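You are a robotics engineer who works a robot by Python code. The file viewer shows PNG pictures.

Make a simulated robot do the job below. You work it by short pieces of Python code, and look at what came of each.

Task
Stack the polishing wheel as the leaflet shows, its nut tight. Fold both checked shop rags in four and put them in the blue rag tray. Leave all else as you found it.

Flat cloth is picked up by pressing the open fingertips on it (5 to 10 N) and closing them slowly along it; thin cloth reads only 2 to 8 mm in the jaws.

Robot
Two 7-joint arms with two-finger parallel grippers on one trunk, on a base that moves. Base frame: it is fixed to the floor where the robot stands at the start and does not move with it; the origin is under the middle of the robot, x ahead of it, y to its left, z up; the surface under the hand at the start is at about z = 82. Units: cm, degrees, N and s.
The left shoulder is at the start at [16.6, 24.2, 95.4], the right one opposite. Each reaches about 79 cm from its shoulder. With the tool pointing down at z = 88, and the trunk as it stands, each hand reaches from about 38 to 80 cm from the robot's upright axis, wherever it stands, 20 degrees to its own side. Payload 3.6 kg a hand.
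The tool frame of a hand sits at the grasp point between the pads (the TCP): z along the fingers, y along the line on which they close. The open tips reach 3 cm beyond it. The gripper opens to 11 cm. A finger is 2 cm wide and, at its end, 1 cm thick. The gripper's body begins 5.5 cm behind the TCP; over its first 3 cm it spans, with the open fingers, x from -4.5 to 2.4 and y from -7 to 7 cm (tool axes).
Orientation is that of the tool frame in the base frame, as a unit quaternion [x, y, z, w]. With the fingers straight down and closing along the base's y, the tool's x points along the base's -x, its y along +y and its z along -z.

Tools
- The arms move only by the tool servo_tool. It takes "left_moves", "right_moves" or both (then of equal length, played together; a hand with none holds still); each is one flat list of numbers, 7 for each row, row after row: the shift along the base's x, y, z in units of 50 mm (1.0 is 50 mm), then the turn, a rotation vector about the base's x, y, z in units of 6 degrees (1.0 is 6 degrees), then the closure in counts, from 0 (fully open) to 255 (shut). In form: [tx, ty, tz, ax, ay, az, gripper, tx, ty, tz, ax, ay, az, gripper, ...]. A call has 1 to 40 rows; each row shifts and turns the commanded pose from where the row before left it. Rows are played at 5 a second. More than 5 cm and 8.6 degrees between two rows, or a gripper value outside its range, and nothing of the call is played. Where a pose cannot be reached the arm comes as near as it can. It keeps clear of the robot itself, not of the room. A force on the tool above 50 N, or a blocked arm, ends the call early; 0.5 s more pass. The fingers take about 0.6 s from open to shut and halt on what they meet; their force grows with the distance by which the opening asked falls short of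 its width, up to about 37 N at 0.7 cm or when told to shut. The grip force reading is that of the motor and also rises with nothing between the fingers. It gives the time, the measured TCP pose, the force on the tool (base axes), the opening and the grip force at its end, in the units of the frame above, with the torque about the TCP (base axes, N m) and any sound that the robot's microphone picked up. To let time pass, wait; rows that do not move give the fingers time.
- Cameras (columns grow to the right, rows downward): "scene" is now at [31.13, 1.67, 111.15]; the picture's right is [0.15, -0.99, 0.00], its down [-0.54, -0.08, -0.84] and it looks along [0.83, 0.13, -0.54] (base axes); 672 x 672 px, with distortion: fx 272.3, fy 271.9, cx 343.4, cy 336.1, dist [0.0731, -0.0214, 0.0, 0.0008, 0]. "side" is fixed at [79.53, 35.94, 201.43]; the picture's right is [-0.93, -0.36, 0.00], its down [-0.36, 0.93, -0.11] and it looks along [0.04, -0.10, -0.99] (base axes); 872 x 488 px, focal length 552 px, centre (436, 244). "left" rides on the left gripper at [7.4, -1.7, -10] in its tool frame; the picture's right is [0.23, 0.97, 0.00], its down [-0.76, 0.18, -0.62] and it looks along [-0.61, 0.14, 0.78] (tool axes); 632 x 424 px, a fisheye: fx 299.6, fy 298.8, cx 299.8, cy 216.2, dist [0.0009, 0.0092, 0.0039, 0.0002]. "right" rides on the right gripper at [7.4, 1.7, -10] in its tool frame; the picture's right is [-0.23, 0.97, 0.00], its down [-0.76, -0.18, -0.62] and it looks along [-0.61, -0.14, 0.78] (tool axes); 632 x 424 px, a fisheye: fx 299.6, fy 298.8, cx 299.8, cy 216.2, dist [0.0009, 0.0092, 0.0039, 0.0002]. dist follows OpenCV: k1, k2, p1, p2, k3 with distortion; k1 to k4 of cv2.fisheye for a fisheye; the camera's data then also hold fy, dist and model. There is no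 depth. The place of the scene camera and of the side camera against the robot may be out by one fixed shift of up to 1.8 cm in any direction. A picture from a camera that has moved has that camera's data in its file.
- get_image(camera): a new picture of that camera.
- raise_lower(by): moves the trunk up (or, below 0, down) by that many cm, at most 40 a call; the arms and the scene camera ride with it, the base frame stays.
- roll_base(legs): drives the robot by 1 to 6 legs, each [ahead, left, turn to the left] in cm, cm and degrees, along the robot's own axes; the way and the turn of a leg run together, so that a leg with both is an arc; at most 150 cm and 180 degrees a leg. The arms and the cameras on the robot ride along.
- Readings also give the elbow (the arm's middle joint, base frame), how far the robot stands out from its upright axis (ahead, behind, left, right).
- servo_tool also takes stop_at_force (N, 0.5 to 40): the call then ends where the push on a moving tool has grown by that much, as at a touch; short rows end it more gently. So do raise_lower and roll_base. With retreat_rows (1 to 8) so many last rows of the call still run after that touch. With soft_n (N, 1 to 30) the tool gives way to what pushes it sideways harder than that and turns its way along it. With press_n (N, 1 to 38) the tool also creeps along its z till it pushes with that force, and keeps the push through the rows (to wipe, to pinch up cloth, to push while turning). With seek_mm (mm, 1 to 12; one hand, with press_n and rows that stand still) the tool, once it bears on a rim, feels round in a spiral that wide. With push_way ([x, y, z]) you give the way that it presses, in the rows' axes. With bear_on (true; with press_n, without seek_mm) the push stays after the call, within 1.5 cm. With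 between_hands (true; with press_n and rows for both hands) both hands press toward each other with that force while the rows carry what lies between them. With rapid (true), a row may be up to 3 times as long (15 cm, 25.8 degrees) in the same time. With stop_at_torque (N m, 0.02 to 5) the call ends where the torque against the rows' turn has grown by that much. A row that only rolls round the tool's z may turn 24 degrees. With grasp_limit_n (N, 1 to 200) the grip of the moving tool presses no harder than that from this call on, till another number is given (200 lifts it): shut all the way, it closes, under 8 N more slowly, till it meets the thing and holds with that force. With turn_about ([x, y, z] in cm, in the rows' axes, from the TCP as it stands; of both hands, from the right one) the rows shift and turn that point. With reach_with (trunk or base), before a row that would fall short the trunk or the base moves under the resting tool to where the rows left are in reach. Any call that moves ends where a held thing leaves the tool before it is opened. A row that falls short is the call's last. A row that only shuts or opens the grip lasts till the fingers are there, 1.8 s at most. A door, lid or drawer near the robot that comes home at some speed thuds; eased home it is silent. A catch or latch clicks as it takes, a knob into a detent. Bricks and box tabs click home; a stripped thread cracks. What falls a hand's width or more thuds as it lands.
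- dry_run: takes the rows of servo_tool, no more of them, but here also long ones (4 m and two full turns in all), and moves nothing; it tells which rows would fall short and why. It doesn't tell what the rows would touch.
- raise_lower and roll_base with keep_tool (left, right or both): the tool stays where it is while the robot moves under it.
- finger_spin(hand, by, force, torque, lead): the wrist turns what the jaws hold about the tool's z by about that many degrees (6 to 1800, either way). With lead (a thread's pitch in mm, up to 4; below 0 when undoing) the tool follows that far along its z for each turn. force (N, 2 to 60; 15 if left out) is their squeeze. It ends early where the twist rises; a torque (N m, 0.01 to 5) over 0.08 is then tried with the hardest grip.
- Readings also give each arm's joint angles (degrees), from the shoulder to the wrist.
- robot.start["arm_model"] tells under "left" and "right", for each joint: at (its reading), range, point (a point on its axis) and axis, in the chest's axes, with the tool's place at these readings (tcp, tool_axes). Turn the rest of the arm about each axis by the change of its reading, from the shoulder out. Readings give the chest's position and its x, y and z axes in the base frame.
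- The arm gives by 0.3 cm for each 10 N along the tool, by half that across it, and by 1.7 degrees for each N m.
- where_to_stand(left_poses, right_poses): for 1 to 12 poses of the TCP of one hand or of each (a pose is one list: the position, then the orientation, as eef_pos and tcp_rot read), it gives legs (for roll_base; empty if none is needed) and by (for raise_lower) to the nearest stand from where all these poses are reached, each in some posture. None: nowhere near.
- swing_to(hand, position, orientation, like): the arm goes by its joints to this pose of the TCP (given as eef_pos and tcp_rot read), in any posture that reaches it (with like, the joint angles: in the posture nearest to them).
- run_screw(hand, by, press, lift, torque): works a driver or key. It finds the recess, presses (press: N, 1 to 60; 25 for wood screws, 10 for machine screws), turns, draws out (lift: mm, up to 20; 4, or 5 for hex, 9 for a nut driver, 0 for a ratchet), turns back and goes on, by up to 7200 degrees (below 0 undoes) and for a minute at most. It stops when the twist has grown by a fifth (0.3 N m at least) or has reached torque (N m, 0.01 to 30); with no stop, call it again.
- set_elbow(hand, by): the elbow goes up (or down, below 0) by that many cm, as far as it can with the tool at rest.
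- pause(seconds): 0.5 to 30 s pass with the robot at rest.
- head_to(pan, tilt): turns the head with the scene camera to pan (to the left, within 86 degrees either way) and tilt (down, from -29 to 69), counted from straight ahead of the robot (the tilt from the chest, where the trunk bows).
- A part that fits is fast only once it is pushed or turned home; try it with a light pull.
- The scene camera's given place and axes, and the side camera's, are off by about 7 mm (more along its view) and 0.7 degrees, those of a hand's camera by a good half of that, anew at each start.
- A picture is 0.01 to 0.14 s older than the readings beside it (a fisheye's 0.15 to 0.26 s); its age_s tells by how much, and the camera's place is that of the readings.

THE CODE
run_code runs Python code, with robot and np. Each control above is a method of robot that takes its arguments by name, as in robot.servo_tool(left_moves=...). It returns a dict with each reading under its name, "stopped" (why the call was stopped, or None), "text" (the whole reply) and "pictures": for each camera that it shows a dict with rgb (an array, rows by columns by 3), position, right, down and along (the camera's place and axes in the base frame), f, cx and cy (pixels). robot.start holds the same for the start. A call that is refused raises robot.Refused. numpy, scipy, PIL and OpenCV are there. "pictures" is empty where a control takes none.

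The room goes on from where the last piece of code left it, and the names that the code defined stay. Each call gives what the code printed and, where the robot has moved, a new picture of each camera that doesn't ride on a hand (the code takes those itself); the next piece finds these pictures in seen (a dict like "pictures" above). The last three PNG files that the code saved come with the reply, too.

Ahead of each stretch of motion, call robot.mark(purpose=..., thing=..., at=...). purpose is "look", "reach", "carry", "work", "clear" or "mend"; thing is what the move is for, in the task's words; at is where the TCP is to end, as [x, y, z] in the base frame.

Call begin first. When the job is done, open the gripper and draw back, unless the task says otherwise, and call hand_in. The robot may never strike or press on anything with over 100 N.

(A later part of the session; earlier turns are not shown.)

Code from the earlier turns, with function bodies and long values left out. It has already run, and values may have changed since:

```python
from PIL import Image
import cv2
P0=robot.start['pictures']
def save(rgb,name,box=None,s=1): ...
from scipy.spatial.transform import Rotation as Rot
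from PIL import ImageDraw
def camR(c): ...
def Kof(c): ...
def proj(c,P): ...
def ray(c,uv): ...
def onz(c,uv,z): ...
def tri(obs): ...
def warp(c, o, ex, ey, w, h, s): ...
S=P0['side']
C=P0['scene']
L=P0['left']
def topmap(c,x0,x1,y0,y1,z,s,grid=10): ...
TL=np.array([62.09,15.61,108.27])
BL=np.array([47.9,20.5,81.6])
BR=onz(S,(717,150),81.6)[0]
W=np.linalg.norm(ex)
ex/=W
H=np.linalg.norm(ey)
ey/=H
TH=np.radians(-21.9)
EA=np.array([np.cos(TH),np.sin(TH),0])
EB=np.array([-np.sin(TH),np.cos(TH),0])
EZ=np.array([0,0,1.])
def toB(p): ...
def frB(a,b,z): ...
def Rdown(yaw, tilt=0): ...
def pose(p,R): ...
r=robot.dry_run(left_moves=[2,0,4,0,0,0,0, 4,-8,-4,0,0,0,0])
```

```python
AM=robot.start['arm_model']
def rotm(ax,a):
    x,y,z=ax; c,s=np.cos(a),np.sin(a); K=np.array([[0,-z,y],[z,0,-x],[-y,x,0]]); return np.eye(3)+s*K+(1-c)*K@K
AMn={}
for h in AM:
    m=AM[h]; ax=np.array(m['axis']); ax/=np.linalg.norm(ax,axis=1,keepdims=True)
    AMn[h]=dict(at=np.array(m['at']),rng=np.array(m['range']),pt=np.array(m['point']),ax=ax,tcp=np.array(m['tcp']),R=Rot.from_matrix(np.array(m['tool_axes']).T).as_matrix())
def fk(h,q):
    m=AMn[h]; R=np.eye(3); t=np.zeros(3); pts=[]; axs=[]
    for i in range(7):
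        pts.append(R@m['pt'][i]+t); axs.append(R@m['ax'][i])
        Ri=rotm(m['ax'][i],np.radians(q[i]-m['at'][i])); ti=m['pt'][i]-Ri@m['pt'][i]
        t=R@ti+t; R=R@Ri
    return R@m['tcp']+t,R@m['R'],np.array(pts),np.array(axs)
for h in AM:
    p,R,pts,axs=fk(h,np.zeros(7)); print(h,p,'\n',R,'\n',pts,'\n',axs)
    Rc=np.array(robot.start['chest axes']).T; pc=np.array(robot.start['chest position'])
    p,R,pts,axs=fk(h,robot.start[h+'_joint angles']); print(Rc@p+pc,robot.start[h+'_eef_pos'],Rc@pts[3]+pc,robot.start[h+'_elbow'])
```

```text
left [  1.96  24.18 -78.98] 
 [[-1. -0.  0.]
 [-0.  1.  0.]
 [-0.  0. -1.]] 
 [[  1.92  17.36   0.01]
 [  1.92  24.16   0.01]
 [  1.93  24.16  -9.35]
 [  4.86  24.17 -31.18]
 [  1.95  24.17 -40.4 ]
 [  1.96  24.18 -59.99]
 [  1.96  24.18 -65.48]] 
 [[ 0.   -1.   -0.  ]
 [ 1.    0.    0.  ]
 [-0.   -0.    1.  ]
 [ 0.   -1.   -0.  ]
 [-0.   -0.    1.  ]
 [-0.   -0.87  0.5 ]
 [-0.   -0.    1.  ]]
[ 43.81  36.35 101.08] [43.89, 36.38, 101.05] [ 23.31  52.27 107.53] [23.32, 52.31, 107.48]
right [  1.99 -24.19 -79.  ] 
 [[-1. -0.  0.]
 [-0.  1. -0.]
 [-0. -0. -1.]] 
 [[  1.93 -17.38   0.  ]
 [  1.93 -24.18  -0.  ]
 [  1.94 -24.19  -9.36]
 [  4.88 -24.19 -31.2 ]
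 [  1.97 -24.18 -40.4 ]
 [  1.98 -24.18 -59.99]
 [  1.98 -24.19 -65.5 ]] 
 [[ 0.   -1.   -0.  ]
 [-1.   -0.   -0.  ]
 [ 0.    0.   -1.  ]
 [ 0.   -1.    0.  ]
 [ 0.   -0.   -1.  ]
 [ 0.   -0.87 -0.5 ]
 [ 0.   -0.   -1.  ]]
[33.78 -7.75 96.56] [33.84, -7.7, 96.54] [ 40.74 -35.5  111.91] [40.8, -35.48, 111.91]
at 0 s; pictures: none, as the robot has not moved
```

```python
Z0={}
for h in AM:
    p,R,pts,axs=fk(h,np.zeros(7)); Z0[h]=dict(p=p,R=R,pts=pts,axs=axs,S=pts[1],W=pts[5],E=pts[3])
def sp1(w,u,v):
    u=u-w*(w@u); v=v-w*(w@v); return np.arctan2(w@np.cross(u,v),u@v)
def sp2(w1,w2,u,v):
    d=w1@w2; al=(d*(w2@u)-w1@v)/(d*d-1); be=(d*(w1@v)-w2@u)/(d*d-1); cr=np.cross(w1,w2)
    g2=(u@u-al*al-be*be-2*al*be*d)/(cr@cr)
    if g2<0: return []
    out=[]
    for g in (np.sqrt(g2),-np.sqrt(g2)):
        z=al*w1+be*w2+g*cr; out.append((sp1(w1,z,v),sp1(w2,u,z)))
    return out
Q4=np.linspace(0,150,301); D4={}
for h in AM:
    z=Z0[h]; D4[h]=np.array([np.linalg.norm(rotm(z['axs'][3],np.radians(a))@(z['W']-z['E'])+z['E']-z['S']) for a in Q4])
def ik_all(h,p,R,q3s=np.arange(-145,146,10)):
    z=Z0[h]; ax=z['axs']; rng=AMn[h]['rng']; G=R@z['R'].T
    Wt=p+G@(z['W']-z['p']); d=np.linalg.norm(Wt-z['S']); i0=int(np.argmax(D4[h]))
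    if d>D4[h][i0] or d<D4[h][-1]: return []
    q4=np.radians(np.interp(-d,-D4[h][i0:],Q4[i0:])); R4=rotm(ax[3],q4); out=[]
    u0=R4@(z['W']-z['E'])+z['E']-z['S']
    for q3 in q3s:
        R3=rotm(ax[2],np.radians(q3))
        for q1,q2 in sp2(ax[0],ax[1],R3@u0,Wt-z['S']):
            a1=np.degrees(q1); a1=a1+360 if a1<-128 else a1; a2=np.degrees(q2)
            if not(rng[0,0]<=a1<=rng[0,1] and rng[1,0]<=a2<=rng[1,1]): continue
            R123=rotm(ax[0],q1)@rotm(ax[1],q2)@R3; M=(R123@R4).T@G
            E=z['S']+R123@(z['E']-z['S'])
            for q5,q6 in sp2(ax[4],ax[5],ax[6],M@ax[6]):
                M7=(rotm(ax[4],q5)@rotm(ax[5],q6)).T@M; q7=sp1(ax[6],np.array([1.,0,0]),M7@np.array([1.,0,0]))
                q=np.array([a1,a2,q3,np.degrees(q4),np.degrees(q5),np.degrees(q6),np.degrees(q7)])
                mg=np.min(np.minimum(q-rng[:,0],rng[:,1]-q))
                if mg>=0: out.append((q,E,Wt,mg))
    return out
def chest_of(x,y,hd,zc): return np.array([x,y,zc]),Rot.from_euler('z',hd,degrees=True).as_matrix()
LF_O=TL.copy(); LF_X=ex.copy(); LF_Y=ey-ex*(ex@ey); LF_Y/=np.linalg.norm(LF_Y); LF_W,LF_H=W,H
def dleaf(P):
    P=np.atleast_2d(P)-LF_O; u=np.clip(P@LF_X,0,LF_W); v=np.clip(P@LF_Y,0,LF_H)
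    return np.linalg.norm(P-u[:,None]*LF_X-v[:,None]*LF_Y,axis=1)
def seg(a,b,n=12): return a+np.linspace(0,1,n)[:,None]*(b-a)
def sols(h,p,R,ch):
    pc,Rc=ch; out=[]
    for q,E,Wt,mg in ik_all(h,Rc.T@(np.asarray(p)-pc),Rc.T@R.as_matrix()):
        E=Rc@E+pc; Wt=Rc@Wt+pc; Sx=Rc@Z0[h]['S']+pc
        cl=min(dleaf(seg(E,Wt)).min()-5,dleaf(seg(Sx,E)).min()-6)
        out.append((q,E,mg,cl))
    return out
parts=dict(Y1=(67.1,-1.4),red=(54.7,29.9),green=(61,-17.9),blue=(64.8,38.2),purple=(74.6,47.5),white=(68.5,-29.4),Y2=(58.4,49.3),nut=(82,0.2),s1=(55.8,41),s2=(65.6,26.1),s3=(72,25.3),s4=(94.3,21.6),arb=(77.9,-9.8))
for k,v in parts.items(): print(k,toB([*v,0])[:2])
print(toB(TL),toB(TL+ex*W),toB(BL),toB(BR))
def score(h,a,b,hd,zc,yawoff=0):
    o=frB(a,b,0); ch=chest_of(o[0],o[1],hd-21.9,zc); res={}
    Sx=ch[1]@Z0[h]['S']+ch[0]
    for k,v in list(parts.items())+[('arbL',parts['arb'])]:
        z={'arb':105,'arbL':94}.get(k,85); p=np.array([*v,z]); yaw=np.degrees(np.arctan2(p[1]-Sx[1],p[0]-Sx[0]))
        ss=[s for s in sols(h,p,Rdown(yaw+yawoff),ch) if s[2]>3]
        res[k]=(len(ss),int(min([s[3] for s in ss])),int(max([s[3] for s in ss]))) if ss else None
    return res
for cfg in [('left',10,22,-45,130),('left',10,15,-60,130),('left',10,22,-45,140),('right',10,35,45,130),('right',10,40,60,130),('right',10,35,45,140)]:
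    print(cfg,score(*cfg))
```

```text
Y1 [62.78 23.73]
red [39.6  48.14]
green [63.27  6.14]
blue [45.88 59.61]
purple [51.5 71.9]
white [74.52 -1.73]
Y2 [35.8  67.52]
nut [76.01 30.77]
s1 [36.48 58.85]
s2 [51.13 48.68]
s3 [57.37 50.33]
s4 [79.44 55.21]
arb [75.93 19.96]
[ 51.79  37.64 108.27] [ 53.06  -4.   108.27] [36.8  36.89 81.6 ] [38.07 -4.76 81.6 ]
('left', 10, 22, -45, 130) {'Y1': (41, -4, 4), 'red': (7, 3, 8), 'green': (30, -4, 3), 'blue': (42, -4, 17), 'purple': (45, 0, 25), 'white': None, 'Y2': (43, 2, 25), 'nut': (49, -4, 11), 's1': (41, 1, 19), 's2': (45, -3, 6), 's3': (46, -4, 9), 's4': (38, 3, 9), 'arb': (40, 0, 22), 'arbL': (48, -5, 15)}
('left', 10, 15, -60, 130) {'Y1': (50, -4, 5), 'red': (34, 4, 6), 'green': (45, -5, 5), 'blue': (41, 1, 16), 'purple': (57, 1, 17), 'white': (44, -5, 10), 'Y2': (42, 3, 23), 'nut': (54, -5, 12), 's1': (43, 6, 19), 's2': (45, -4, 6), 's3': (45, -4, 8), 's4': None, 'arb': (41, 1, 23), 'arbL': (64, -5, 17)}
('left', 10, 22, -45, 140) {'Y1': (52, -4, 4), 'red': (18, 6, 8), 'green': (42, -2, 1), 'blue': (41, 2, 17), 'purple': (54, 6, 27), 'white': None, 'Y2': (47, 9, 27), 'nut': (39, 4, 7), 's1': (49, 9, 19), 's2': (56, -1, 6), 's3': (55, -2, 9), 's4': None, 'arb': (48, 4, 22), 'arbL': (41, 3, 15)}
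('right', 10, 35, 45, 130) {'Y1': (53, -4, 4), 'red': (22, -4, 7), 'green': (48, -4, 4), 'blue': (24, -2, 8), 'purple': None, 'white': (41, -4, 7), 'Y2': (16, 4, 12), 'nut': (48, -4, 10), 's1': (20, -1, 10), 's2': (26, -4, 1), 's3': (27, -4, 3), 's4': None, 'arb': (58, -1, 22), 'arbL': (52, -4, 15)}
('right', 10, 40, 60, 130) {'Y1': (47, -4, 5), 'red': (22, -5, 8), 'green': (43, -4, 5), 'blue': (26, -5, 10), 'purple': (28, 0, 13), 'white': (53, -3, 7), 'Y2': (23, -1, 15), 'nut': (53, -4, 12), 's1': (24, -5, 13), 's2': (30, -5, 2), 's3': (37, -5, 9), 's4': (43, 1, 6), 'arb': (22, 3, 22), 'arbL': (34, -5, 17)}
('right', 10, 35, 45, 140) {'Y1': (53, -4, 4), 'red': (23, 2, 8), 'green': (53, -4, 3), 'blue': (22, 4, 10), 'purple': None, 'white': None, 'Y2': None, 'nut': None, 's1': (21, 5, 14), 's2': (27, -2, 2), 's3': (30, -3, 3), 's4': None, 'arb': (56, 2, 23), 'arbL': (50, 1, 16)}
at 0 s; pictures: none, as the robot has not moved
```

```python
def overlay(c,curves,box=None,s=1,name='a.png',pts=None):
    im=Image.fromarray(np.asarray(c['rgb']).astype(np.uint8)); box=box or (0,0,im.width,im.height)
    im=im.crop(box); im=im.resize((int(im.width*s),int(im.height*s)),Image.LANCZOS); d=ImageDraw.Draw(im)
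    cols=['red','yellow','cyan','magenta','lime','orange','white']
    for i,cv in enumerate(curves):
        uv=(proj(c,cv)+.5-np.array(box[:2]))*s; d.line([tuple(x) for x in uv],fill=cols[i%7],width=1)
    if pts is not None:
        for u,v in (proj(c,pts)+.5-np.array(box[:2]))*s:
            d.line([(u-6,v),(u+6,v)],fill='red'); d.line([(u,v-6),(u,v+6)],fill='red')
    if name: im.save(name)
    return im
def circ(cx,cy,z,r,n=60):
    t=np.linspace(0,2*np.pi,n); return np.stack([cx+r*np.cos(t),cy+r*np.sin(t),np.full(n,z)],1)
overlay(S,[circ(.36,-.25,5,27),circ(.36,-.25,15,27),circ(.36,-.25,55,14),circ(.36,-.25,45,17)],(580,150,872,420),4)
for uv in [(621,330),(628,318),(719,220),(728,226),(709,231)]: print(uv,onz(S,uv,10)[0],onz(S,uv,20)[0])
print(onz(L,(350,83),0),onz(L,(410,168),78))
```

```text
(621, 330) [17.37 20.93 10.  ] [20.62 21.71 20.  ]
(628, 318) [16.45 16.21 10.  ] [19.74 17.24 20.  ]
(719, 220) [ -2.29 -27.49  10.  ] [  1.98 -24.17  20.  ]
(728, 226) [ -5.88 -26.59  10.  ] [ -1.42 -23.33  20.  ]
(709, 231) [ -0.22 -22.52  10.  ] [  3.94 -19.47  20.  ]
[[55.95 58.5   0.  ]] [[50.68 52.94 78.  ]]
at 0 s; pictures: a.png
```

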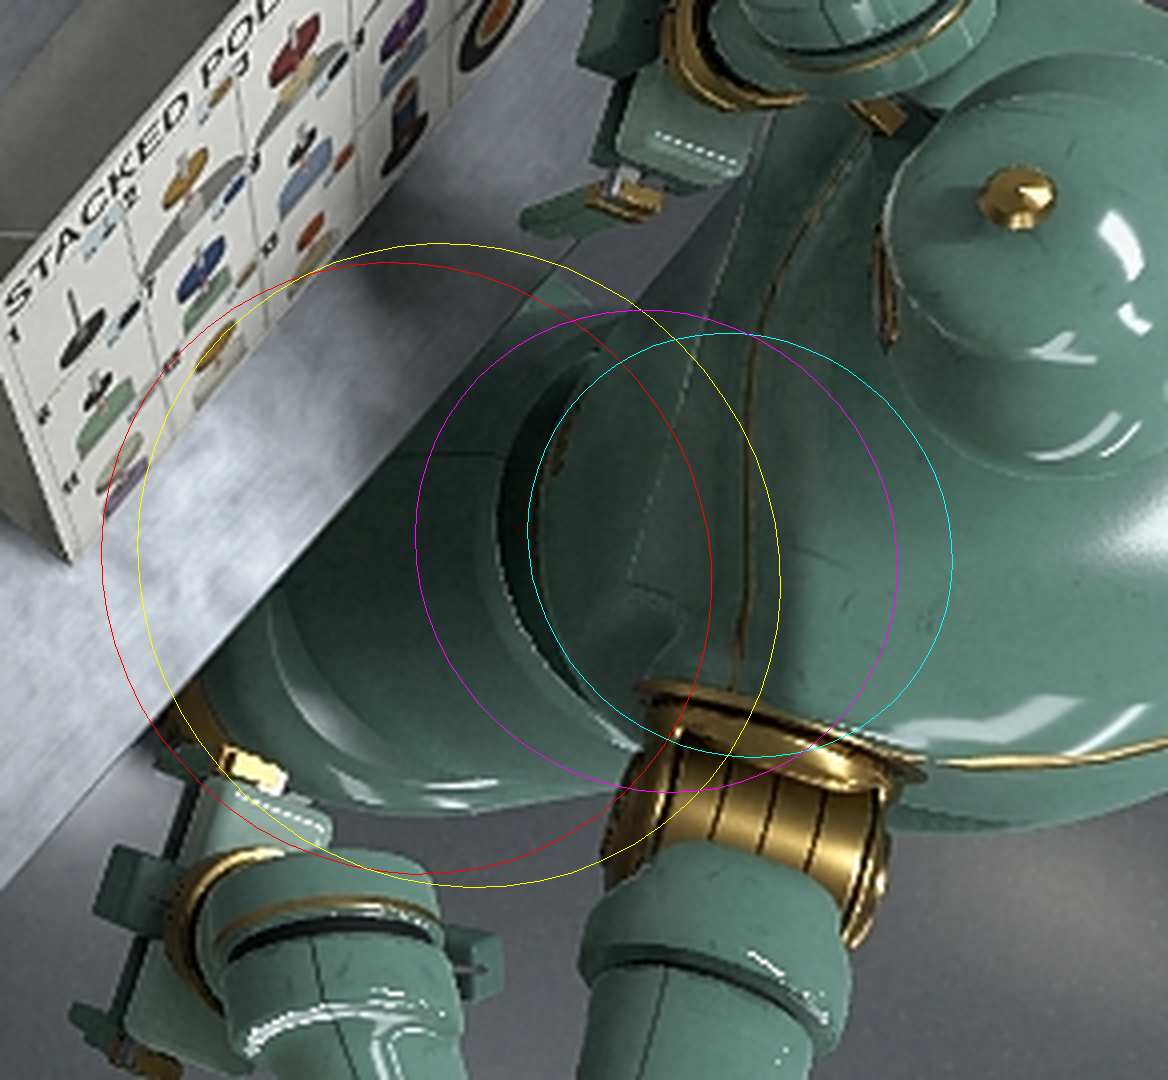

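```python
import time
t0=time.time()
def best(h,p,R,ch):
    ss=[s for s in sols(h,p,R,ch) if s[2]>5]
    return max(ss,key=lambda s:s[3]) if ss else None
res=[]
for b in (12,16,20,24):
  for hd in (-45,-60,-75):
    for zc in (124,130,136):
        o=frB(10,b,0); ch=chest_of(o[0],o[1],hd-21.9,zc); Sx=ch[1]@Z0['left']['S']+ch[0]
        dw={k:np.linalg.norm(np.array([*v,{'arb':124}.get(k,103.5)])-Sx) for k,v in parts.items()}
        row=[]
        for k in ('Y1','green','s2','red'):
            p=np.array([*parts[k],84.5]); yaw=np.degrees(np.arctan2(p[1]-Sx[1],p[0]-Sx[0]))
            s=best('left',p,Rdown(yaw),ch); row.append(round(s[3],1) if s else None)
        print(b,hd,zc,toB(Sx)[:2],row,{k:round(float(dw[k]),1) for k in ('white','s4','arb','nut','green','purple')})
print(time.time()-t0)
```

```text
12 -45 124 [28.44 27.73] [np.float64(4.9), np.float64(4.8), np.float64(6.3), np.float64(8.5)] {'white': 58.4, 's4': 61.5, 'arb': 48.1, 'nut': 51.9, 'green': 45.8, 'purple': 53.9}
12 -45 130 [28.44 27.73] [np.float64(4.2), np.float64(4.7), np.float64(6.3), np.float64(8.5)] {'white': 60.8, 's4': 63.7, 'arb': 48.5, 'nut': 54.5, 'green': 48.8, 'purple': 56.4}
12 -45 136 [28.44 27.73] [np.float64(4.6), np.float64(4.3), np.float64(6.3), np.float64(8.5)] {'white': 63.6, 's4': 66.4, 'arb': 49.6, 'nut': 57.7, 'green': 52.3, 'purple': 59.5}
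12 -60 124 [31.88 22.42] [np.float64(5.4), np.float64(5.6), np.float64(5.8), np.float64(7.5)] {'white': 53.1, 's4': 61.3, 'arb': 44.1, 'nut': 49.4, 'green': 40.9, 'purple': 57.0}
12 -60 130 [31.88 22.42] [np.float64(5.3), np.float64(5.6), np.float64(5.8), np.float64(8.5)] {'white': 55.7, 's4': 63.6, 'arb': 44.5, 'nut': 52.1, 'green': 44.2, 'purple': 59.5}
12 -60 136 [31.88 22.42] [np.float64(5.3), np.float64(5.4), np.float64(5.9), np.float64(8.5)] {'white': 58.8, 's4': 66.3, 'arb': 45.7, 'nut': 55.4, 'green': 48.0, 'purple': 62.4}
12 -75 124 [33.83 16.4 ] [np.float64(5.8), np.float64(5.8), np.float64(5.1), np.float64(6.9)] {'white': 49.0, 's4': 63.3, 'arb': 42.3, 'nut': 49.0, 'green': 37.3, 'purple': 61.7}
12 -75 130 [33.83 16.4 ] [np.float64(6.0), np.float64(5.8), np.float64(5.2), np.float64(7.1)] {'white': 51.8, 's4': 65.5, 'arb': 42.7, 'nut': 51.8, 'green': 40.9, 'purple': 64.0}
12 -75 136 [33.83 16.4 ] [np.float64(5.8), np.float64(5.8), np.float64(5.3), np.float64(7.2)] {'white': 55.1, 's4': 68.1, 'arb': 43.9, 'nut': 55.2, 'green': 45.0, 'purple': 66.7}
16 -45 124 [28.44 31.73] [np.float64(3.9), np.float64(4.6), np.float64(6.3), np.float64(8.5)] {'white': 60.5, 's4': 59.8, 'arb': 48.9, 'nut': 51.8, 'green': 47.8, 'purple': 50.7}
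16 -45 130 [28.44 31.73] [np.float64(4.5), np.float64(4.5), np.float64(6.3), np.float64(8.5)] {'white': 62.8, 's4': 62.1, 'arb': 49.3, 'nut': 54.5, 'green': 50.7, 'purple': 53.4}
16 -45 136 [28.44 31.73] [np.float64(4.7), np.float64(4.0), np.float64(6.3), np.float64(8.5)] {'white': 65.6, 's4': 64.9, 'arb': 50.4, 'nut': 57.6, 'green': 54.1, 'purple': 56.6}
16 -60 124 [31.88 26.42] [np.float64(5.3), np.float64(5.7), np.float64(6.3), np.float64(6.0)] {'white': 55.1, 's4': 59.3, 'arb': 44.5, 'nut': 48.9, 'green': 42.6, 'purple': 53.6}
16 -60 130 [31.88 26.42] [np.float64(5.1), np.float64(5.6), np.float64(6.3), np.float64(6.7)] {'white': 57.6, 's4': 61.6, 'arb': 44.9, 'nut': 51.7, 'green': 45.8, 'purple': 56.2}
16 -60 136 [31.88 26.42] [np.float64(5.4), np.float64(5.3), np.float64(6.3), np.float64(8.5)] {'white': 60.6, 's4': 64.4, 'arb': 46.1, 'nut': 55.0, 'green': 49.5, 'purple': 59.2}
16 -75 124 [33.83 20.4 ] [np.float64(5.8), np.float64(5.9), np.float64(5.5), np.float64(2.5)] {'white': 50.7, 's4': 60.9, 'arb': 42.1, 'nut': 48.0, 'green': 38.6, 'purple': 58.2}
16 -75 130 [33.83 20.4 ] [np.float64(5.9), np.float64(5.9), np.float64(5.7), np.float64(4.9)] {'white': 53.4, 's4': 63.2, 'arb': 42.5, 'nut': 50.9, 'green': 42.1, 'purple': 60.6}
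16 -75 136 [33.83 20.4 ] [np.float64(5.9), np.float64(5.8), np.float64(5.7), np.float64(7.3)] {'white': 56.6, 's4': 65.9, 'arb': 43.8, 'nut': 54.3, 'green': 46.1, 'purple': 63.4}
20 -45 124 [28.44 35.73] [np.float64(4.5), np.float64(4.3), np.float64(6.3), None] {'white': 62.8, 's4': 58.3, 'arb': 50.0, 'nut': 52.0, 'green': 50.1, 'purple': 47.5}
20 -45 130 [28.44 35.73] [np.float64(4.8), np.float64(4.1), np.float64(6.3), np.float64(8.5)] {'white': 65.0, 's4': 60.7, 'arb': 50.4, 'nut': 54.7, 'green': 52.8, 'purple': 50.4}
20 -45 136 [28.44 35.73] [np.float64(4.8), np.float64(3.4), np.float64(6.3), np.float64(8.5)] {'white': 67.7, 's4': 63.5, 'arb': 51.5, 'nut': 57.8, 'green': 56.1, 'purple': 53.8}
20 -60 124 [31.88 30.42] [np.float64(5.5), np.float64(5.7), np.float64(6.3), np.float64(7.6)] {'white': 57.2, 's4': 57.4, 'arb': 45.3, 'nut': 48.7, 'green': 44.7, 'purple': 50.3}
20 -60 130 [31.88 30.42] [np.float64(5.4), np.float64(5.5), np.float64(6.3), np.float64(7.6)] {'white': 59.6, 's4': 59.8, 'arb': 45.7, 'nut': 51.5, 'green': 47.7, 'purple': 53.0}
20 -60 136 [31.88 30.42] [np.float64(5.5), np.float64(5.2), np.float64(6.3), np.float64(8.5)] {'white': 62.5, 's4': 62.7, 'arb': 46.8, 'nut': 54.8, 'green': 51.3, 'purple': 56.2}
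20 -75 124 [33.83 24.4 ] [np.float64(5.8), np.float64(6.0), np.float64(6.1), np.float64(3.0)] {'white': 52.5, 's4': 58.7, 'arb': 42.3, 'nut': 47.3, 'green': 40.3, 'purple': 54.7}
20 -75 130 [33.83 24.4 ] [np.float64(6.0), np.float64(5.9), np.float64(6.2), np.float64(5.5)] {'white': 55.1, 's4': 61.1, 'arb': 42.8, 'nut': 50.2, 'green': 43.6, 'purple': 57.2}
20 -75 136 [33.83 24.4 ] [np.float64(5.9), np.float64(5.7), np.float64(6.2), np.float64(7.3)] {'white': 58.3, 's4': 63.9, 'arb': 44.0, 'nut': 53.6, 'green': 47.5, 'purple': 60.2}
24 -45 124 [28.44 39.73] [np.float64(4.8), np.float64(3.8), np.float64(6.3), None] {'white': 65.3, 's4': 57.1, 'arb': 51.4, 'nut': 52.6, 'green': 52.6, 'purple': 44.6}
24 -45 130 [28.44 39.73] [np.float64(4.9), np.float64(3.4), np.float64(6.3), np.float64(8.5)] {'white': 67.4, 's4': 59.5, 'arb': 51.8, 'nut': 55.2, 'green': 55.2, 'purple': 47.6}
24 -45 136 [28.44 39.73] [np.float64(4.7), np.float64(2.3), np.float64(6.3), np.float64(8.5)] {'white': 70.0, 's4': 62.4, 'arb': 52.8, 'nut': 58.3, 'green': 58.3, 'purple': 51.2}
24 -60 124 [31.88 34.42] [np.float64(5.6), np.float64(5.6), np.float64(6.3), None] {'white': 59.5, 's4': 55.8, 'arb': 46.4, 'nut': 48.8, 'green': 47.0, 'purple': 47.0}
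24 -60 130 [31.88 34.42] [np.float64(5.6), np.float64(5.3), np.float64(6.3), np.float64(8.5)] {'white': 61.9, 's4': 58.3, 'arb': 46.7, 'nut': 51.6, 'green': 49.9, 'purple': 49.9}
24 -60 136 [31.88 34.42] [np.float64(5.6), np.float64(4.8), np.float64(6.3), np.float64(8.5)] {'white': 64.7, 's4': 61.2, 'arb': 47.9, 'nut': 54.9, 'green': 53.3, 'purple': 53.4}
24 -75 124 [33.83 28.4 ] [np.float64(5.9), np.float64(6.1), np.float64(6.3), np.float64(3.8)] {'white': 54.6, 's4': 56.7, 'arb': 42.9, 'nut': 47.0, 'green': 42.2, 'purple': 51.2}
24 -75 130 [33.83 28.4 ] [np.float64(6.0), np.float64(5.9), np.float64(6.3), np.float64(6.2)] {'white': 57.1, 's4': 59.2, 'arb': 43.4, 'nut': 49.9, 'green': 45.4, 'purple': 53.9}
24 -75 136 [33.83 28.4 ] [np.float64(6.0), np.float64(5.6), np.float64(6.3), np.float64(7.9)] {'white': 60.2, 's4': 62.1, 'arb': 44.6, 'nut': 53.3, 'green': 49.2, 'purple': 57.1}
2.5643773078918457
at 0 s; pictures: none, as the robot has not moved
```

```python
ST=dict(robot.start)
def upd(r,show=True):
    global ST
    if 'left_eef_pos' in r or 'right_eef_pos' in r or 'time' in r: ST.update({k:v for k,v in r.items() if k!='pictures'})
    if show: print(r['text'])
    return r
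robot.mark(purpose='reach',thing='yellow flange',at=[43.9,36.4,128])
r=upd(robot.raise_lower(by=27))
```

```text
time: 3.9
left_eef_pos: [43.89, 36.41, 127.93]
left_tcp_rot: [-0.003, 1.0, -0.001, -0.004]
left_contact_force: [0.0, -0.2, -0.1]
left_moment: [0.04, -0.01, 0.0]
left_grip_width: 11.02
left_gripper_force: 0.2
left_joint angles: [-10.5, 140.8, 22.3, 90.0, -75.9, 106.9, 163.4]
left_elbow: [15.81, 43.09, 145.88]
right_eef_pos: [33.87, -7.75, 123.47]
right_tcp_rot: [-0.004, 1.0, -0.003, 0.002]
right_contact_force: [0.2, 0.1, 0.1]
right_moment: [0.0, 0.02, 0.0]
right_grip_width: 11.02
right_gripper_force: 0.1
right_joint angles: [129.5, 27.8, -87.7, 113.7, -94.7, 115.7, -131.3]
right_elbow: [30.1, -36.21, 138.89]
trunk travel left (down, up): [-34.6, 41.8]
robot x, y, heading: [0.37, -0.25, 0.2]
stands out: [49.0, 27.0, 50.0, 42.0]
chest position: [4.07, 0.01, 123.12]
chest axes: [[0.9938, -0.0001, -0.1113], [0.0001, 1.0, -0.0001], [0.1113, 0.0001, 0.9938]]
head pan, tilt: [8.6, 32.7]
at 4 s; pictures: scene, side
```

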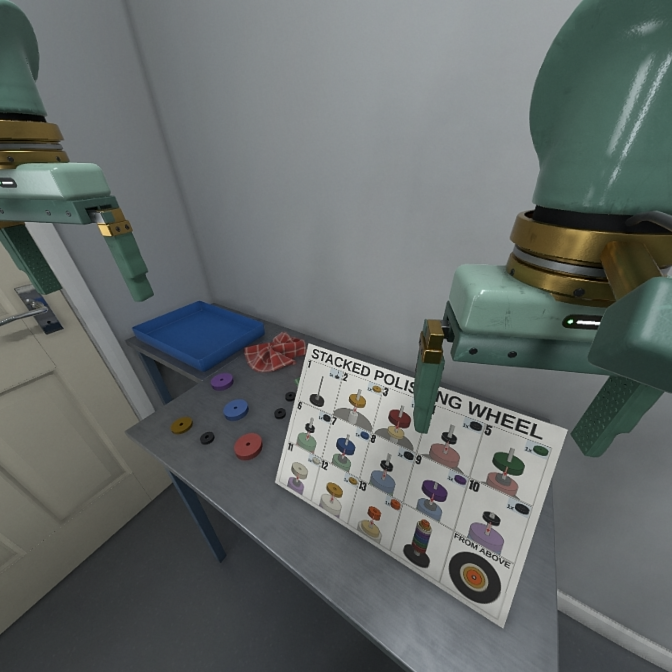

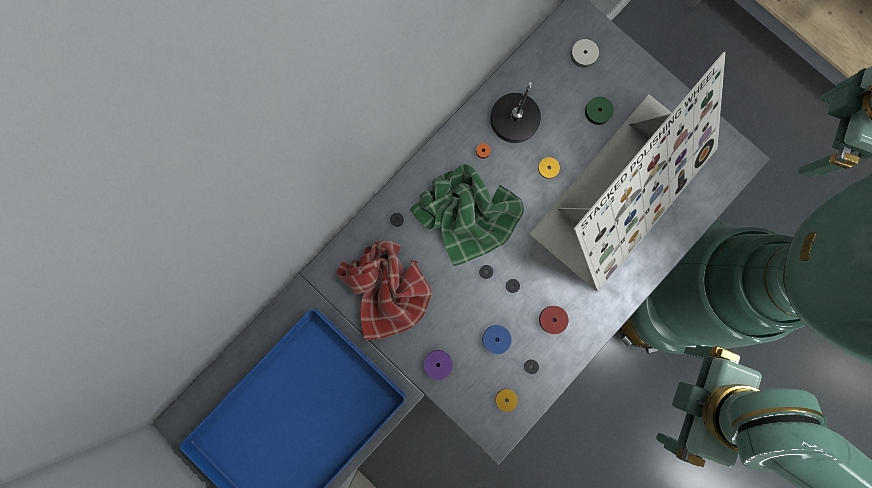

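```python
S1=seen['side'];C1=seen['scene']
Image.fromarray(warp(C1,TL-ex-ey,ex,ey,W+2,H+2,30)).save('b.png')
overlay(S1,[circ(.36,-.25,58,14.5),circ(.36,-.25,70,12.5),circ(.36,-.25,81,11),circ(.36,-.25,81,14)],(600,150,872,400),4)
L1=robot.get_image(camera='left')['pictures']['left'];R1=robot.get_image(camera='right')['pictures']['right']
save(np.vstack([L1['rgb'],R1['rgb']]),'c.png',None,1.6)
print({a:b for a,b in C1.items() if a!='rgb'})
```

```text
{'position': array([ 17.24,   1.66, 139.25]), 'right': array([ 0.15, -0.99,  0.  ]), 'down': array([-0.54, -0.08, -0.84]), 'along': array([ 0.83,  0.12, -0.54]), 'f': 272.3, 'cx': 343.4, 'cy': 336.1, 'fy': 271.9, 'dist': array([ 0.07, -0.02,  0.  ,  0.  ,  0.  ]), 'model': 'radial', 'age_s': 0.099}
at 4 s; pictures: b.png, a.png, c.png
```

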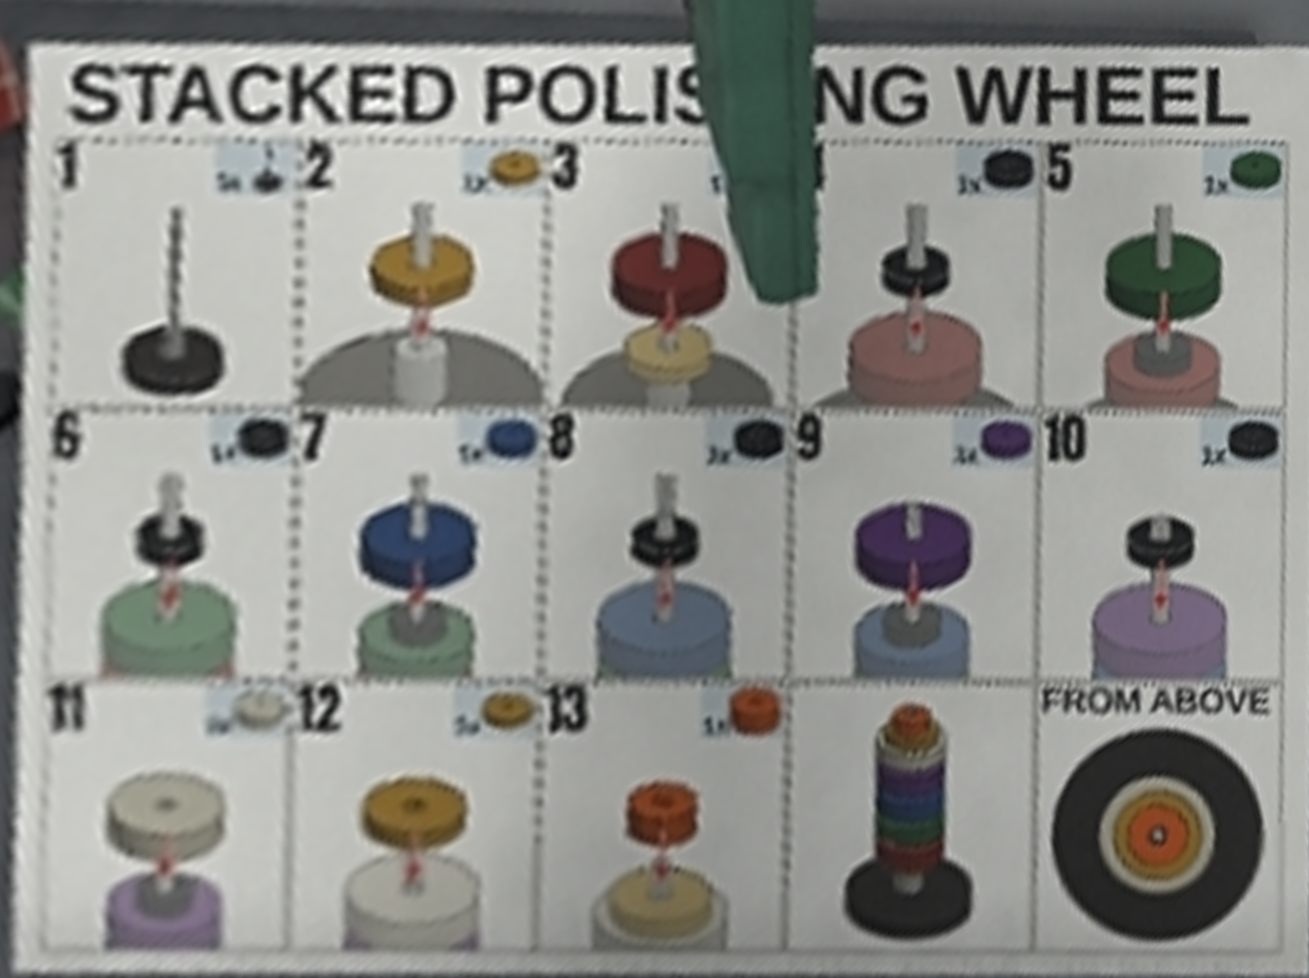

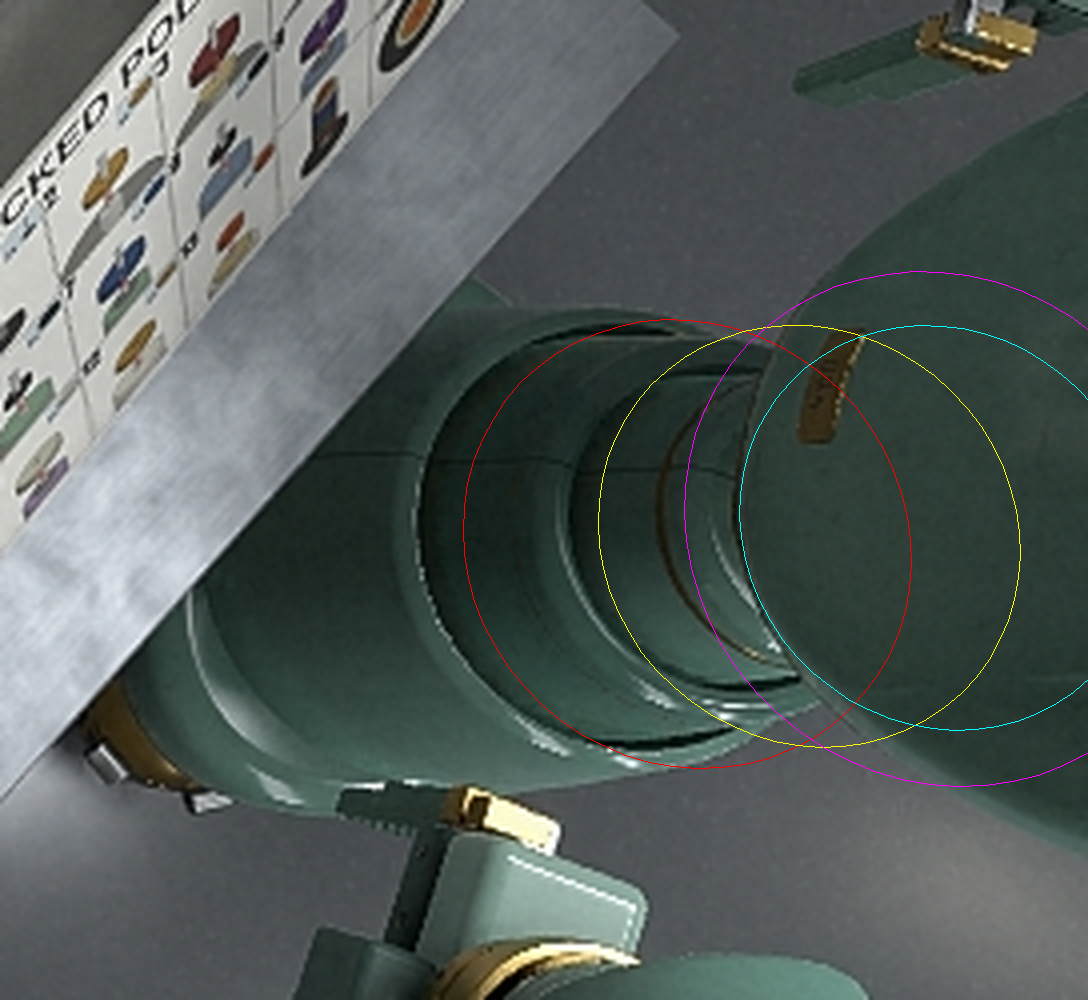

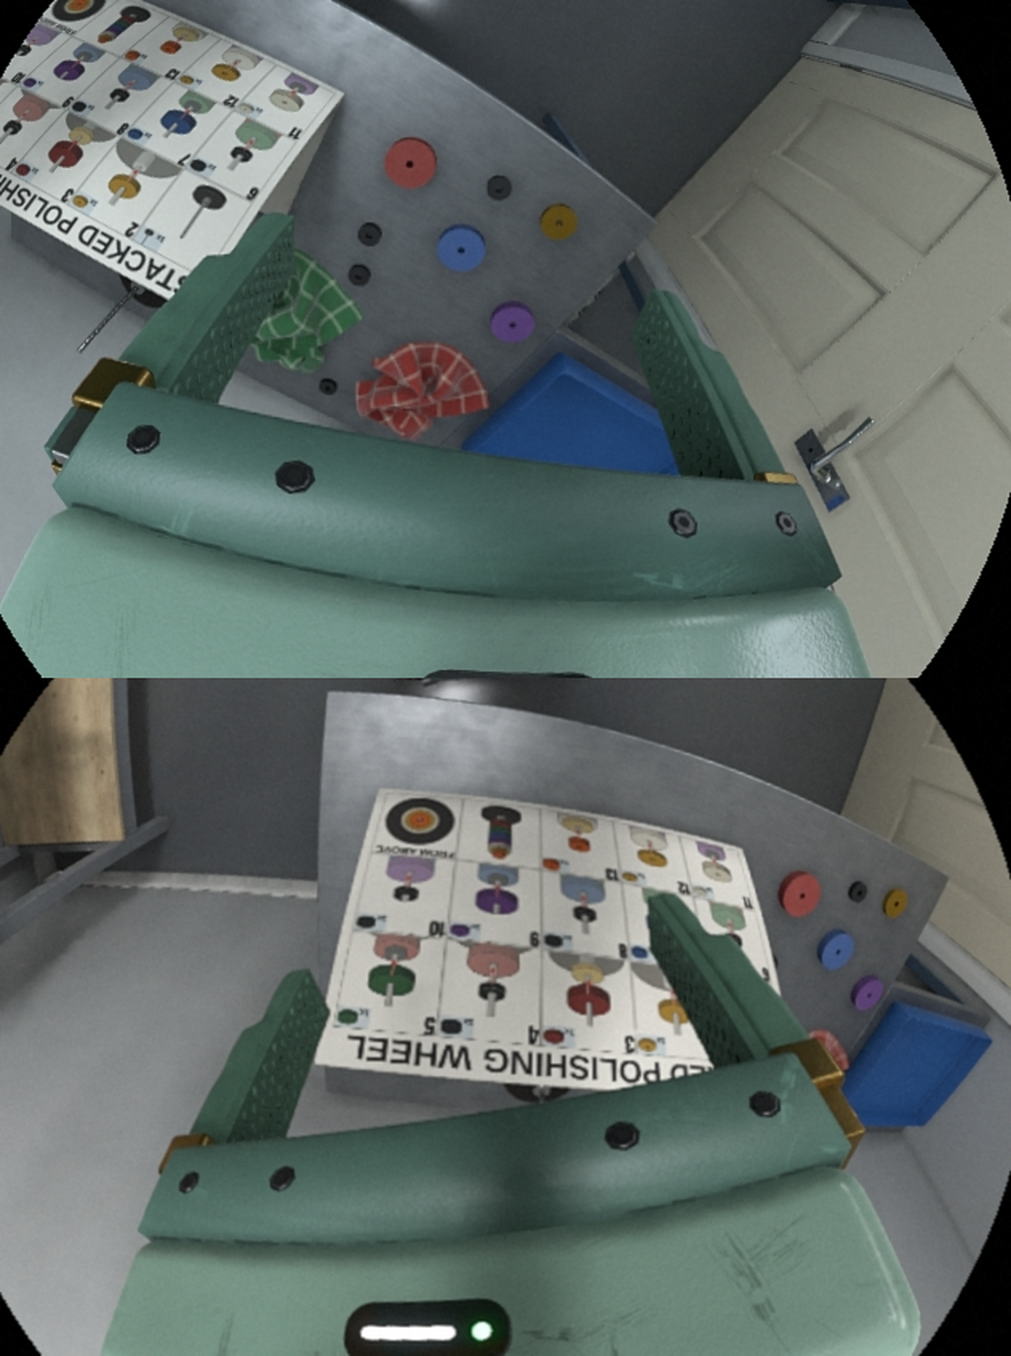

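```python
R0=P0['right']
X,e=tri([(R0,(39,127)),(R1,(77.5,101.5))]); print('shelf corner',X,toB(X),e)
for uv in [(103,88),(95,95)]: print('post foot',toB(onz(R1,uv,0)[0]))
for uv in [(755,0),(845,85)]: print('shelf edge',toB(onz(S,uv,X[2])[0]))
for uv in [(0,634),(170,487)]: print('door foot',toB(onz(C1,uv,0)[0]))
print('leg',toB(onz(C1,(221,560),0)[0]))
X,e=tri([(S1,(530.2,83.3)),(L1,(49.5,219))]); print('arbor tip',X,toB(X),e)
X,e=tri([(S1,(405,396)),(L1,(350,221)),(C1,(194,361))]); print('tray near right rim',X,toB(X),e)
X,e=tri([(S1,(315,309)),(C1,(263,321))]); print('tray far right rim',X,toB(X),e)
X,e=tri([(S1,(179,445)),(C1,(200,301))]); print('tray far left rim',X,toB(X),e)
X,e=tri([(S1,(499.5,463.5)),(L1,(409,136)),(C1,(127,433))]); print('bench corner',X,toB(X),e)
X,e=tri([(S1,(770,158.5)),(R1,(205,8))]); print('bench corner R',X,toB(X),e)
X,e=tri([(S1,(574.5,229)),(L1,(106,189)),(C1,(308,345))]); print('leaf TL',X,toB(X),e)
X,e=tri([(S1,(724.5,52)),(R1,(196,241)),(C1,(567,429))]); print('leaf TR',X,toB(X),e)
for uv in [(558,209),(630,124),(530,234),(649,94)]: print('easel',toB(onz(S,uv,82)[0]))
save(C1['rgb'],'a.png',(100,270,340,480),5)
```

```text
shelf corner [  28.54 -108.9    21.77] [ 67.1  -90.4   21.77] [0.16, 0.16]
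post foot [ 67.35 -90.2    0.  ]
post foot [ 71.16 -95.99   0.  ]
shelf edge [ 51.27 -88.28  21.77]
shelf edge [  9.7  -85.44  21.77]
door foot [-21.53 123.51   0.  ]
door foot [ 38.46 121.63   0.  ]
leg [31.39 75.2   0.  ]
arbor tip [ 78.01  -9.31 100.86] [ 75.85  20.45 100.86] [0.18, 0.18]
tray near right rim [77.61 56.45 85.17] [50.95 81.32 85.17] [1.56, 1.57, 1.54]
tray far right rim [102.39  45.45  87.68] [78.05 80.36 87.68] [0.05, 0.05]
tray far left rim [117.88  80.75  86.07] [ 79.25 118.89  86.07] [0.05, 0.05]
bench corner [54.71 62.47 80.21] [27.46 78.37 80.21] [0.5, 0.96, 0.52]
bench corner R [ 21.15 -21.54  80.04] [ 27.66 -12.1   80.04] [0.21, 0.21]
leaf TL [ 61.26  14.78 108.11] [ 51.33  36.56 108.11] [1.03, 1.36, 0.76]
leaf TR [ 47.69 -24.5  107.45] [ 53.39  -4.94 107.45] [0.09, 0.41, 0.46]
easel [55.15 29.42 82.  ]
easel [56.15  4.11 82.  ]
easel [55.95 37.71 82.  ]
easel [57.56 -4.06 82.  ]
at 4 s; pictures: a.png
```

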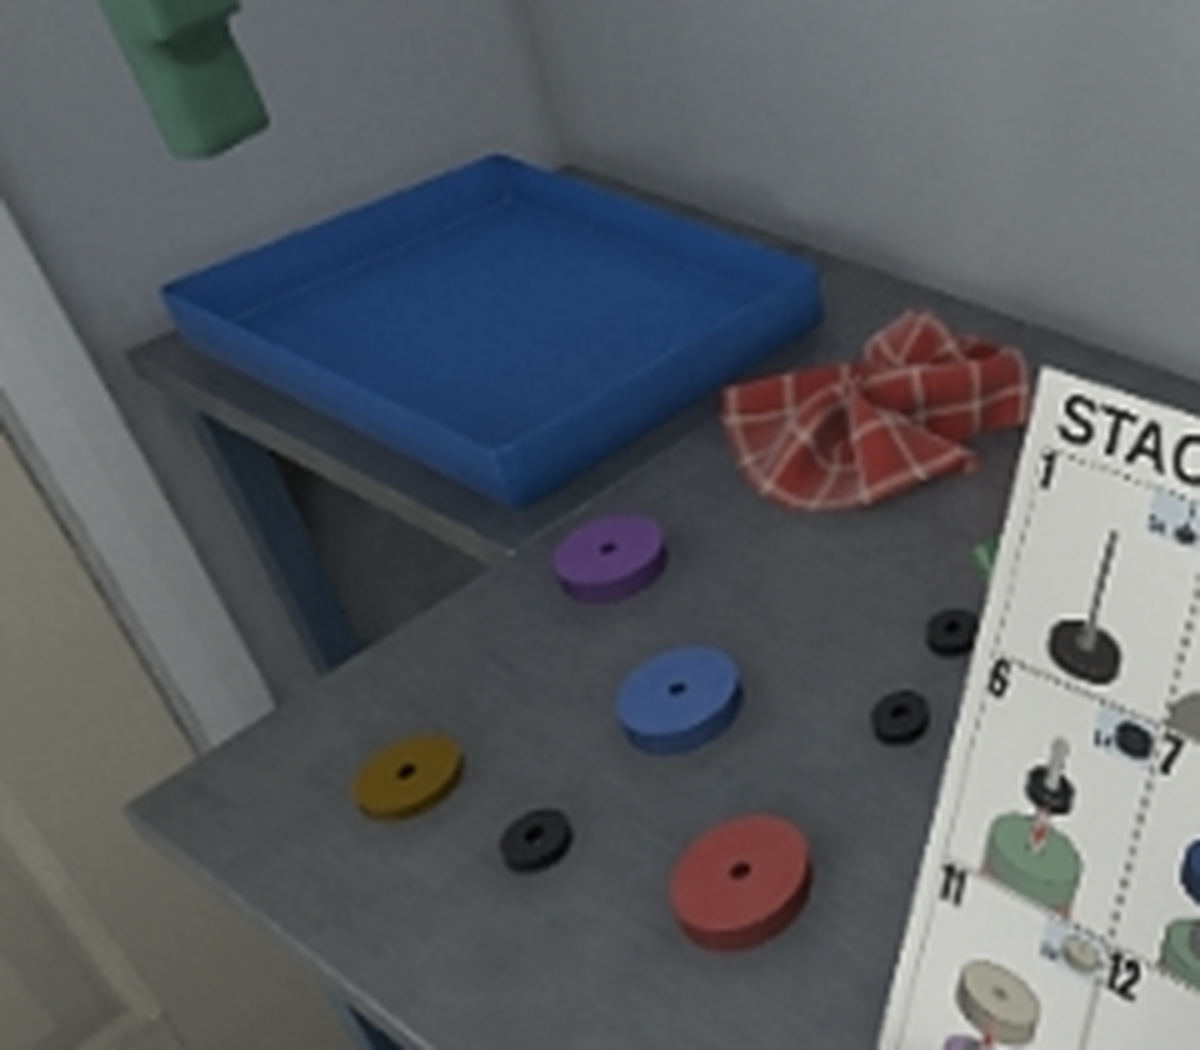

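```python
def chest2(a,b,hd,zc=123.12,off=3.7,pitch=6.39):
    o=frB(a,b,zc); Rz=Rot.from_euler('z',hd-21.9,degrees=True)
    return o+Rz.apply([off,0,0]),(Rz*Rot.from_euler('y',pitch,degrees=True)).as_matrix()
def show(h,k,z,ch,yaw=None,br='A',mincl=2):
    Sx=ch[1]@Z0[h]['S']+ch[0]; p=np.array([*parts[k],z])
    if yaw is None: yaw=np.degrees(np.arctan2(p[1]-Sx[1],p[0]-Sx[0]))
    ss=[s for s in sols(h,p,Rdown(yaw),ch) if s[2]>4 and s[3]>mincl and (s[0][1]<90)==(br=='A') and s[0][5]>0]
    print(k,z,len(ss))
    for s in ss[::2]: print('   ',s[0].round(0),'E',toB(s[1]).round(0),'cl',round(s[3],1))
ch=chest2(12,19,-42)
print(toB(ch[1]@Z0['left']['S']+ch[0]))
for k,z in [('arb',104),('arb',95),('Y1',84.5),('Y1',114),('green',84.5),('green',114),('white',84.5),('red',84.5),('s1',84.5),('s2',84.5),('purple',84.5),('Y2',84.5),('s4',84.5)]: show('left',k,z,ch)
```

```text
[ 32.33  33.2  122.92]
arb 104 11
    [ 129.   64. -135.   93. -103.   89. -160.] E [ 61.  44. 130.] cl 12.8
    [ 115.   68. -115.   93. -114.   99. -162.] E [ 61.  45. 126.] cl 11.1
    [ 100.   69.  -95.   93. -123.  108. -166.] E [ 61.  45. 124.] cl 9.4
    [ 85. -18.  75.  93.  55. 127.  87.] E [ 50.   8. 118.] cl 3.7
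    [115. -15. 115.  93.  47.  83. 111.] E [ 51.   9. 132.] cl 16.0
    [130.  -5. 135.  93.  33.  64. 127.] E [ 52.  14. 138.] cl 17.7
arb 95 13
    [ 116.   62. -135.   90. -101.   74. -153.] E [ 62.  42. 127.] cl 11.0
    [ 103.   66. -115.   90. -112.   84. -156.] E [ 62.  43. 123.] cl 9.1
    [  88.   68.  -95.   90. -121.   92. -159.] E [ 62.  44. 121.] cl 7.4
    [  73.   67.  -75.   90. -130.  100. -163.] E [ 61.  45. 118.] cl 5.6
    [ 88. -18.  95.  90.  68.  99. 102.] E [ 50.   8. 118.] cl 4.3
    [103. -15. 115.  90.  61.  79. 110.] E [ 52.   9. 125.] cl 9.9
    [116.  -5. 135.  90.  48.  58. 122.] E [ 54.  13. 132.] cl 14.3
Y1 84.5 10
    [ 100.   70. -135.  115. -125.   61. -122.] E [ 61.  46. 122.] cl 5.2
    [  84.   74. -115.  115. -130.   69. -127.] E [ 60.  48. 119.] cl 4.8
    [  67.   75.  -95.  115. -134.   75. -131.] E [ 59.  49. 117.] cl 4.3
    [  50.   75.  -75.  115. -137.   80. -135.] E [ 58.  50. 115.] cl 3.5
    [  33.   72.  -55.  115. -142.   87. -140.] E [ 57.  50. 113.] cl 2.7
Y1 114 10
    [ 157.   79. -135.  124. -114.  119. -154.] E [ 57.  52. 129.] cl 13.7
    [ 139.   81. -115.  124. -119.  125. -156.] E [ 57.  52. 127.] cl 12.7
    [ 120.   82.  -95.  124. -124.  130. -159.] E [ 58.  51. 126.] cl 11.9
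    [ 102.   82.  -75.  124. -128.  135. -161.] E [ 58.  51. 124.] cl 11.2
    [  83.   80.  -55.  124. -134.  141. -165.] E [ 58.  50. 123.] cl 10.2
green 84.5 5
    [ 101.   36. -135.   93. -103.   55. -138.] E [ 63.  28. 123.] cl 5.7
    [  88.   42. -115.   93. -118.   71. -144.] E [ 63.  31. 118.] cl 5.6
    [  75.   45.  -95.   93. -132.   84. -152.] E [ 62.  33. 114.] cl 2.3
green 114 5
    [ 142.   40. -135.  102.  -84.   88. -161.] E [ 59.  34. 140.] cl 16.8
    [ 129.   47. -115.  102. -101.  103. -162.] E [ 61.  35. 134.] cl 14.8
    [ 114.   49.  -95.  102. -117.  118. -166.] E [ 63.  35. 129.] cl 12.5
white 84.5 1
    [ 91. -12. 135.  42.  37.  67. 143.] E [ 52.   9. 118.] cl 2.8
red 84.5 0
s1 84.5 9
    [ -59.  -10.   65.  126. -158.  100. -144.] E [ 10.  50. 109.] cl 18.5
    [145.  78.  95. 126. 106.  51.  73.] E [ 55.  55. 125.] cl 12.9
    [133.  78. 105. 126. 105.  54.  74.] E [ 56.  54. 125.] cl 12.3
    [121.  77. 115. 126. 104.  57.  75.] E [ 56.  53. 124.] cl 11.5
    [ 95.  72. 135. 126. 102.  66.  77.] E [ 58.  51. 121.] cl 9.1
s2 84.5 4
    [ -59.   27.   45.  129. -157.   97. -139.] E [ 26.  61. 110.] cl 6.3
    [145.  61. 125. 129. 145.  23.  29.] E [ 59.  48. 131.] cl 5.9
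purple 84.5 9
    [ -61.   27.   65.   88. -137.   91. -159.] E [ 26.  62. 111.] cl 18.2
    [148.  77.  95.  88.  58.  42. 122.] E [ 55.  54. 126.] cl 13.2
    [134.  76. 105.  88.  62.  46. 119.] E [ 56.  53. 125.] cl 12.4
    [119.  75. 115.  88.  66.  51. 116.] E [ 57.  52. 124.] cl 11.4
    [ 75.  63. 135.  88.  78.  76. 108.] E [ 60.  47. 116.] cl 5.6
Y2 84.5 10
    [157.  83.  75. 109.  87.  53.  94.] E [ 53.  57. 124.] cl 13.2
    [145.  84.  85. 109.  87.  55.  94.] E [ 53.  56. 124.] cl 12.8
    [123.  83. 105. 109.  87.  58.  94.] E [ 54.  56. 123.] cl 12.1
    [112.  83. 115. 109.  87.  60.  94.] E [ 54.  55. 122.] cl 11.8
    [101.  82. 125. 109.  88.  62.  94.] E [ 55.  55. 121.] cl 11.3
s4 84.5 4
    [  13.   86.  -45.   57.  -88.   65. -168.] E [ 55.  55. 119.] cl 10.0
    [ 84.  40. 125.  57.  63.  73. 128.] E [ 63.  35. 117.] cl 4.4
at 4 s; pictures: none, as the robot has not moved
```

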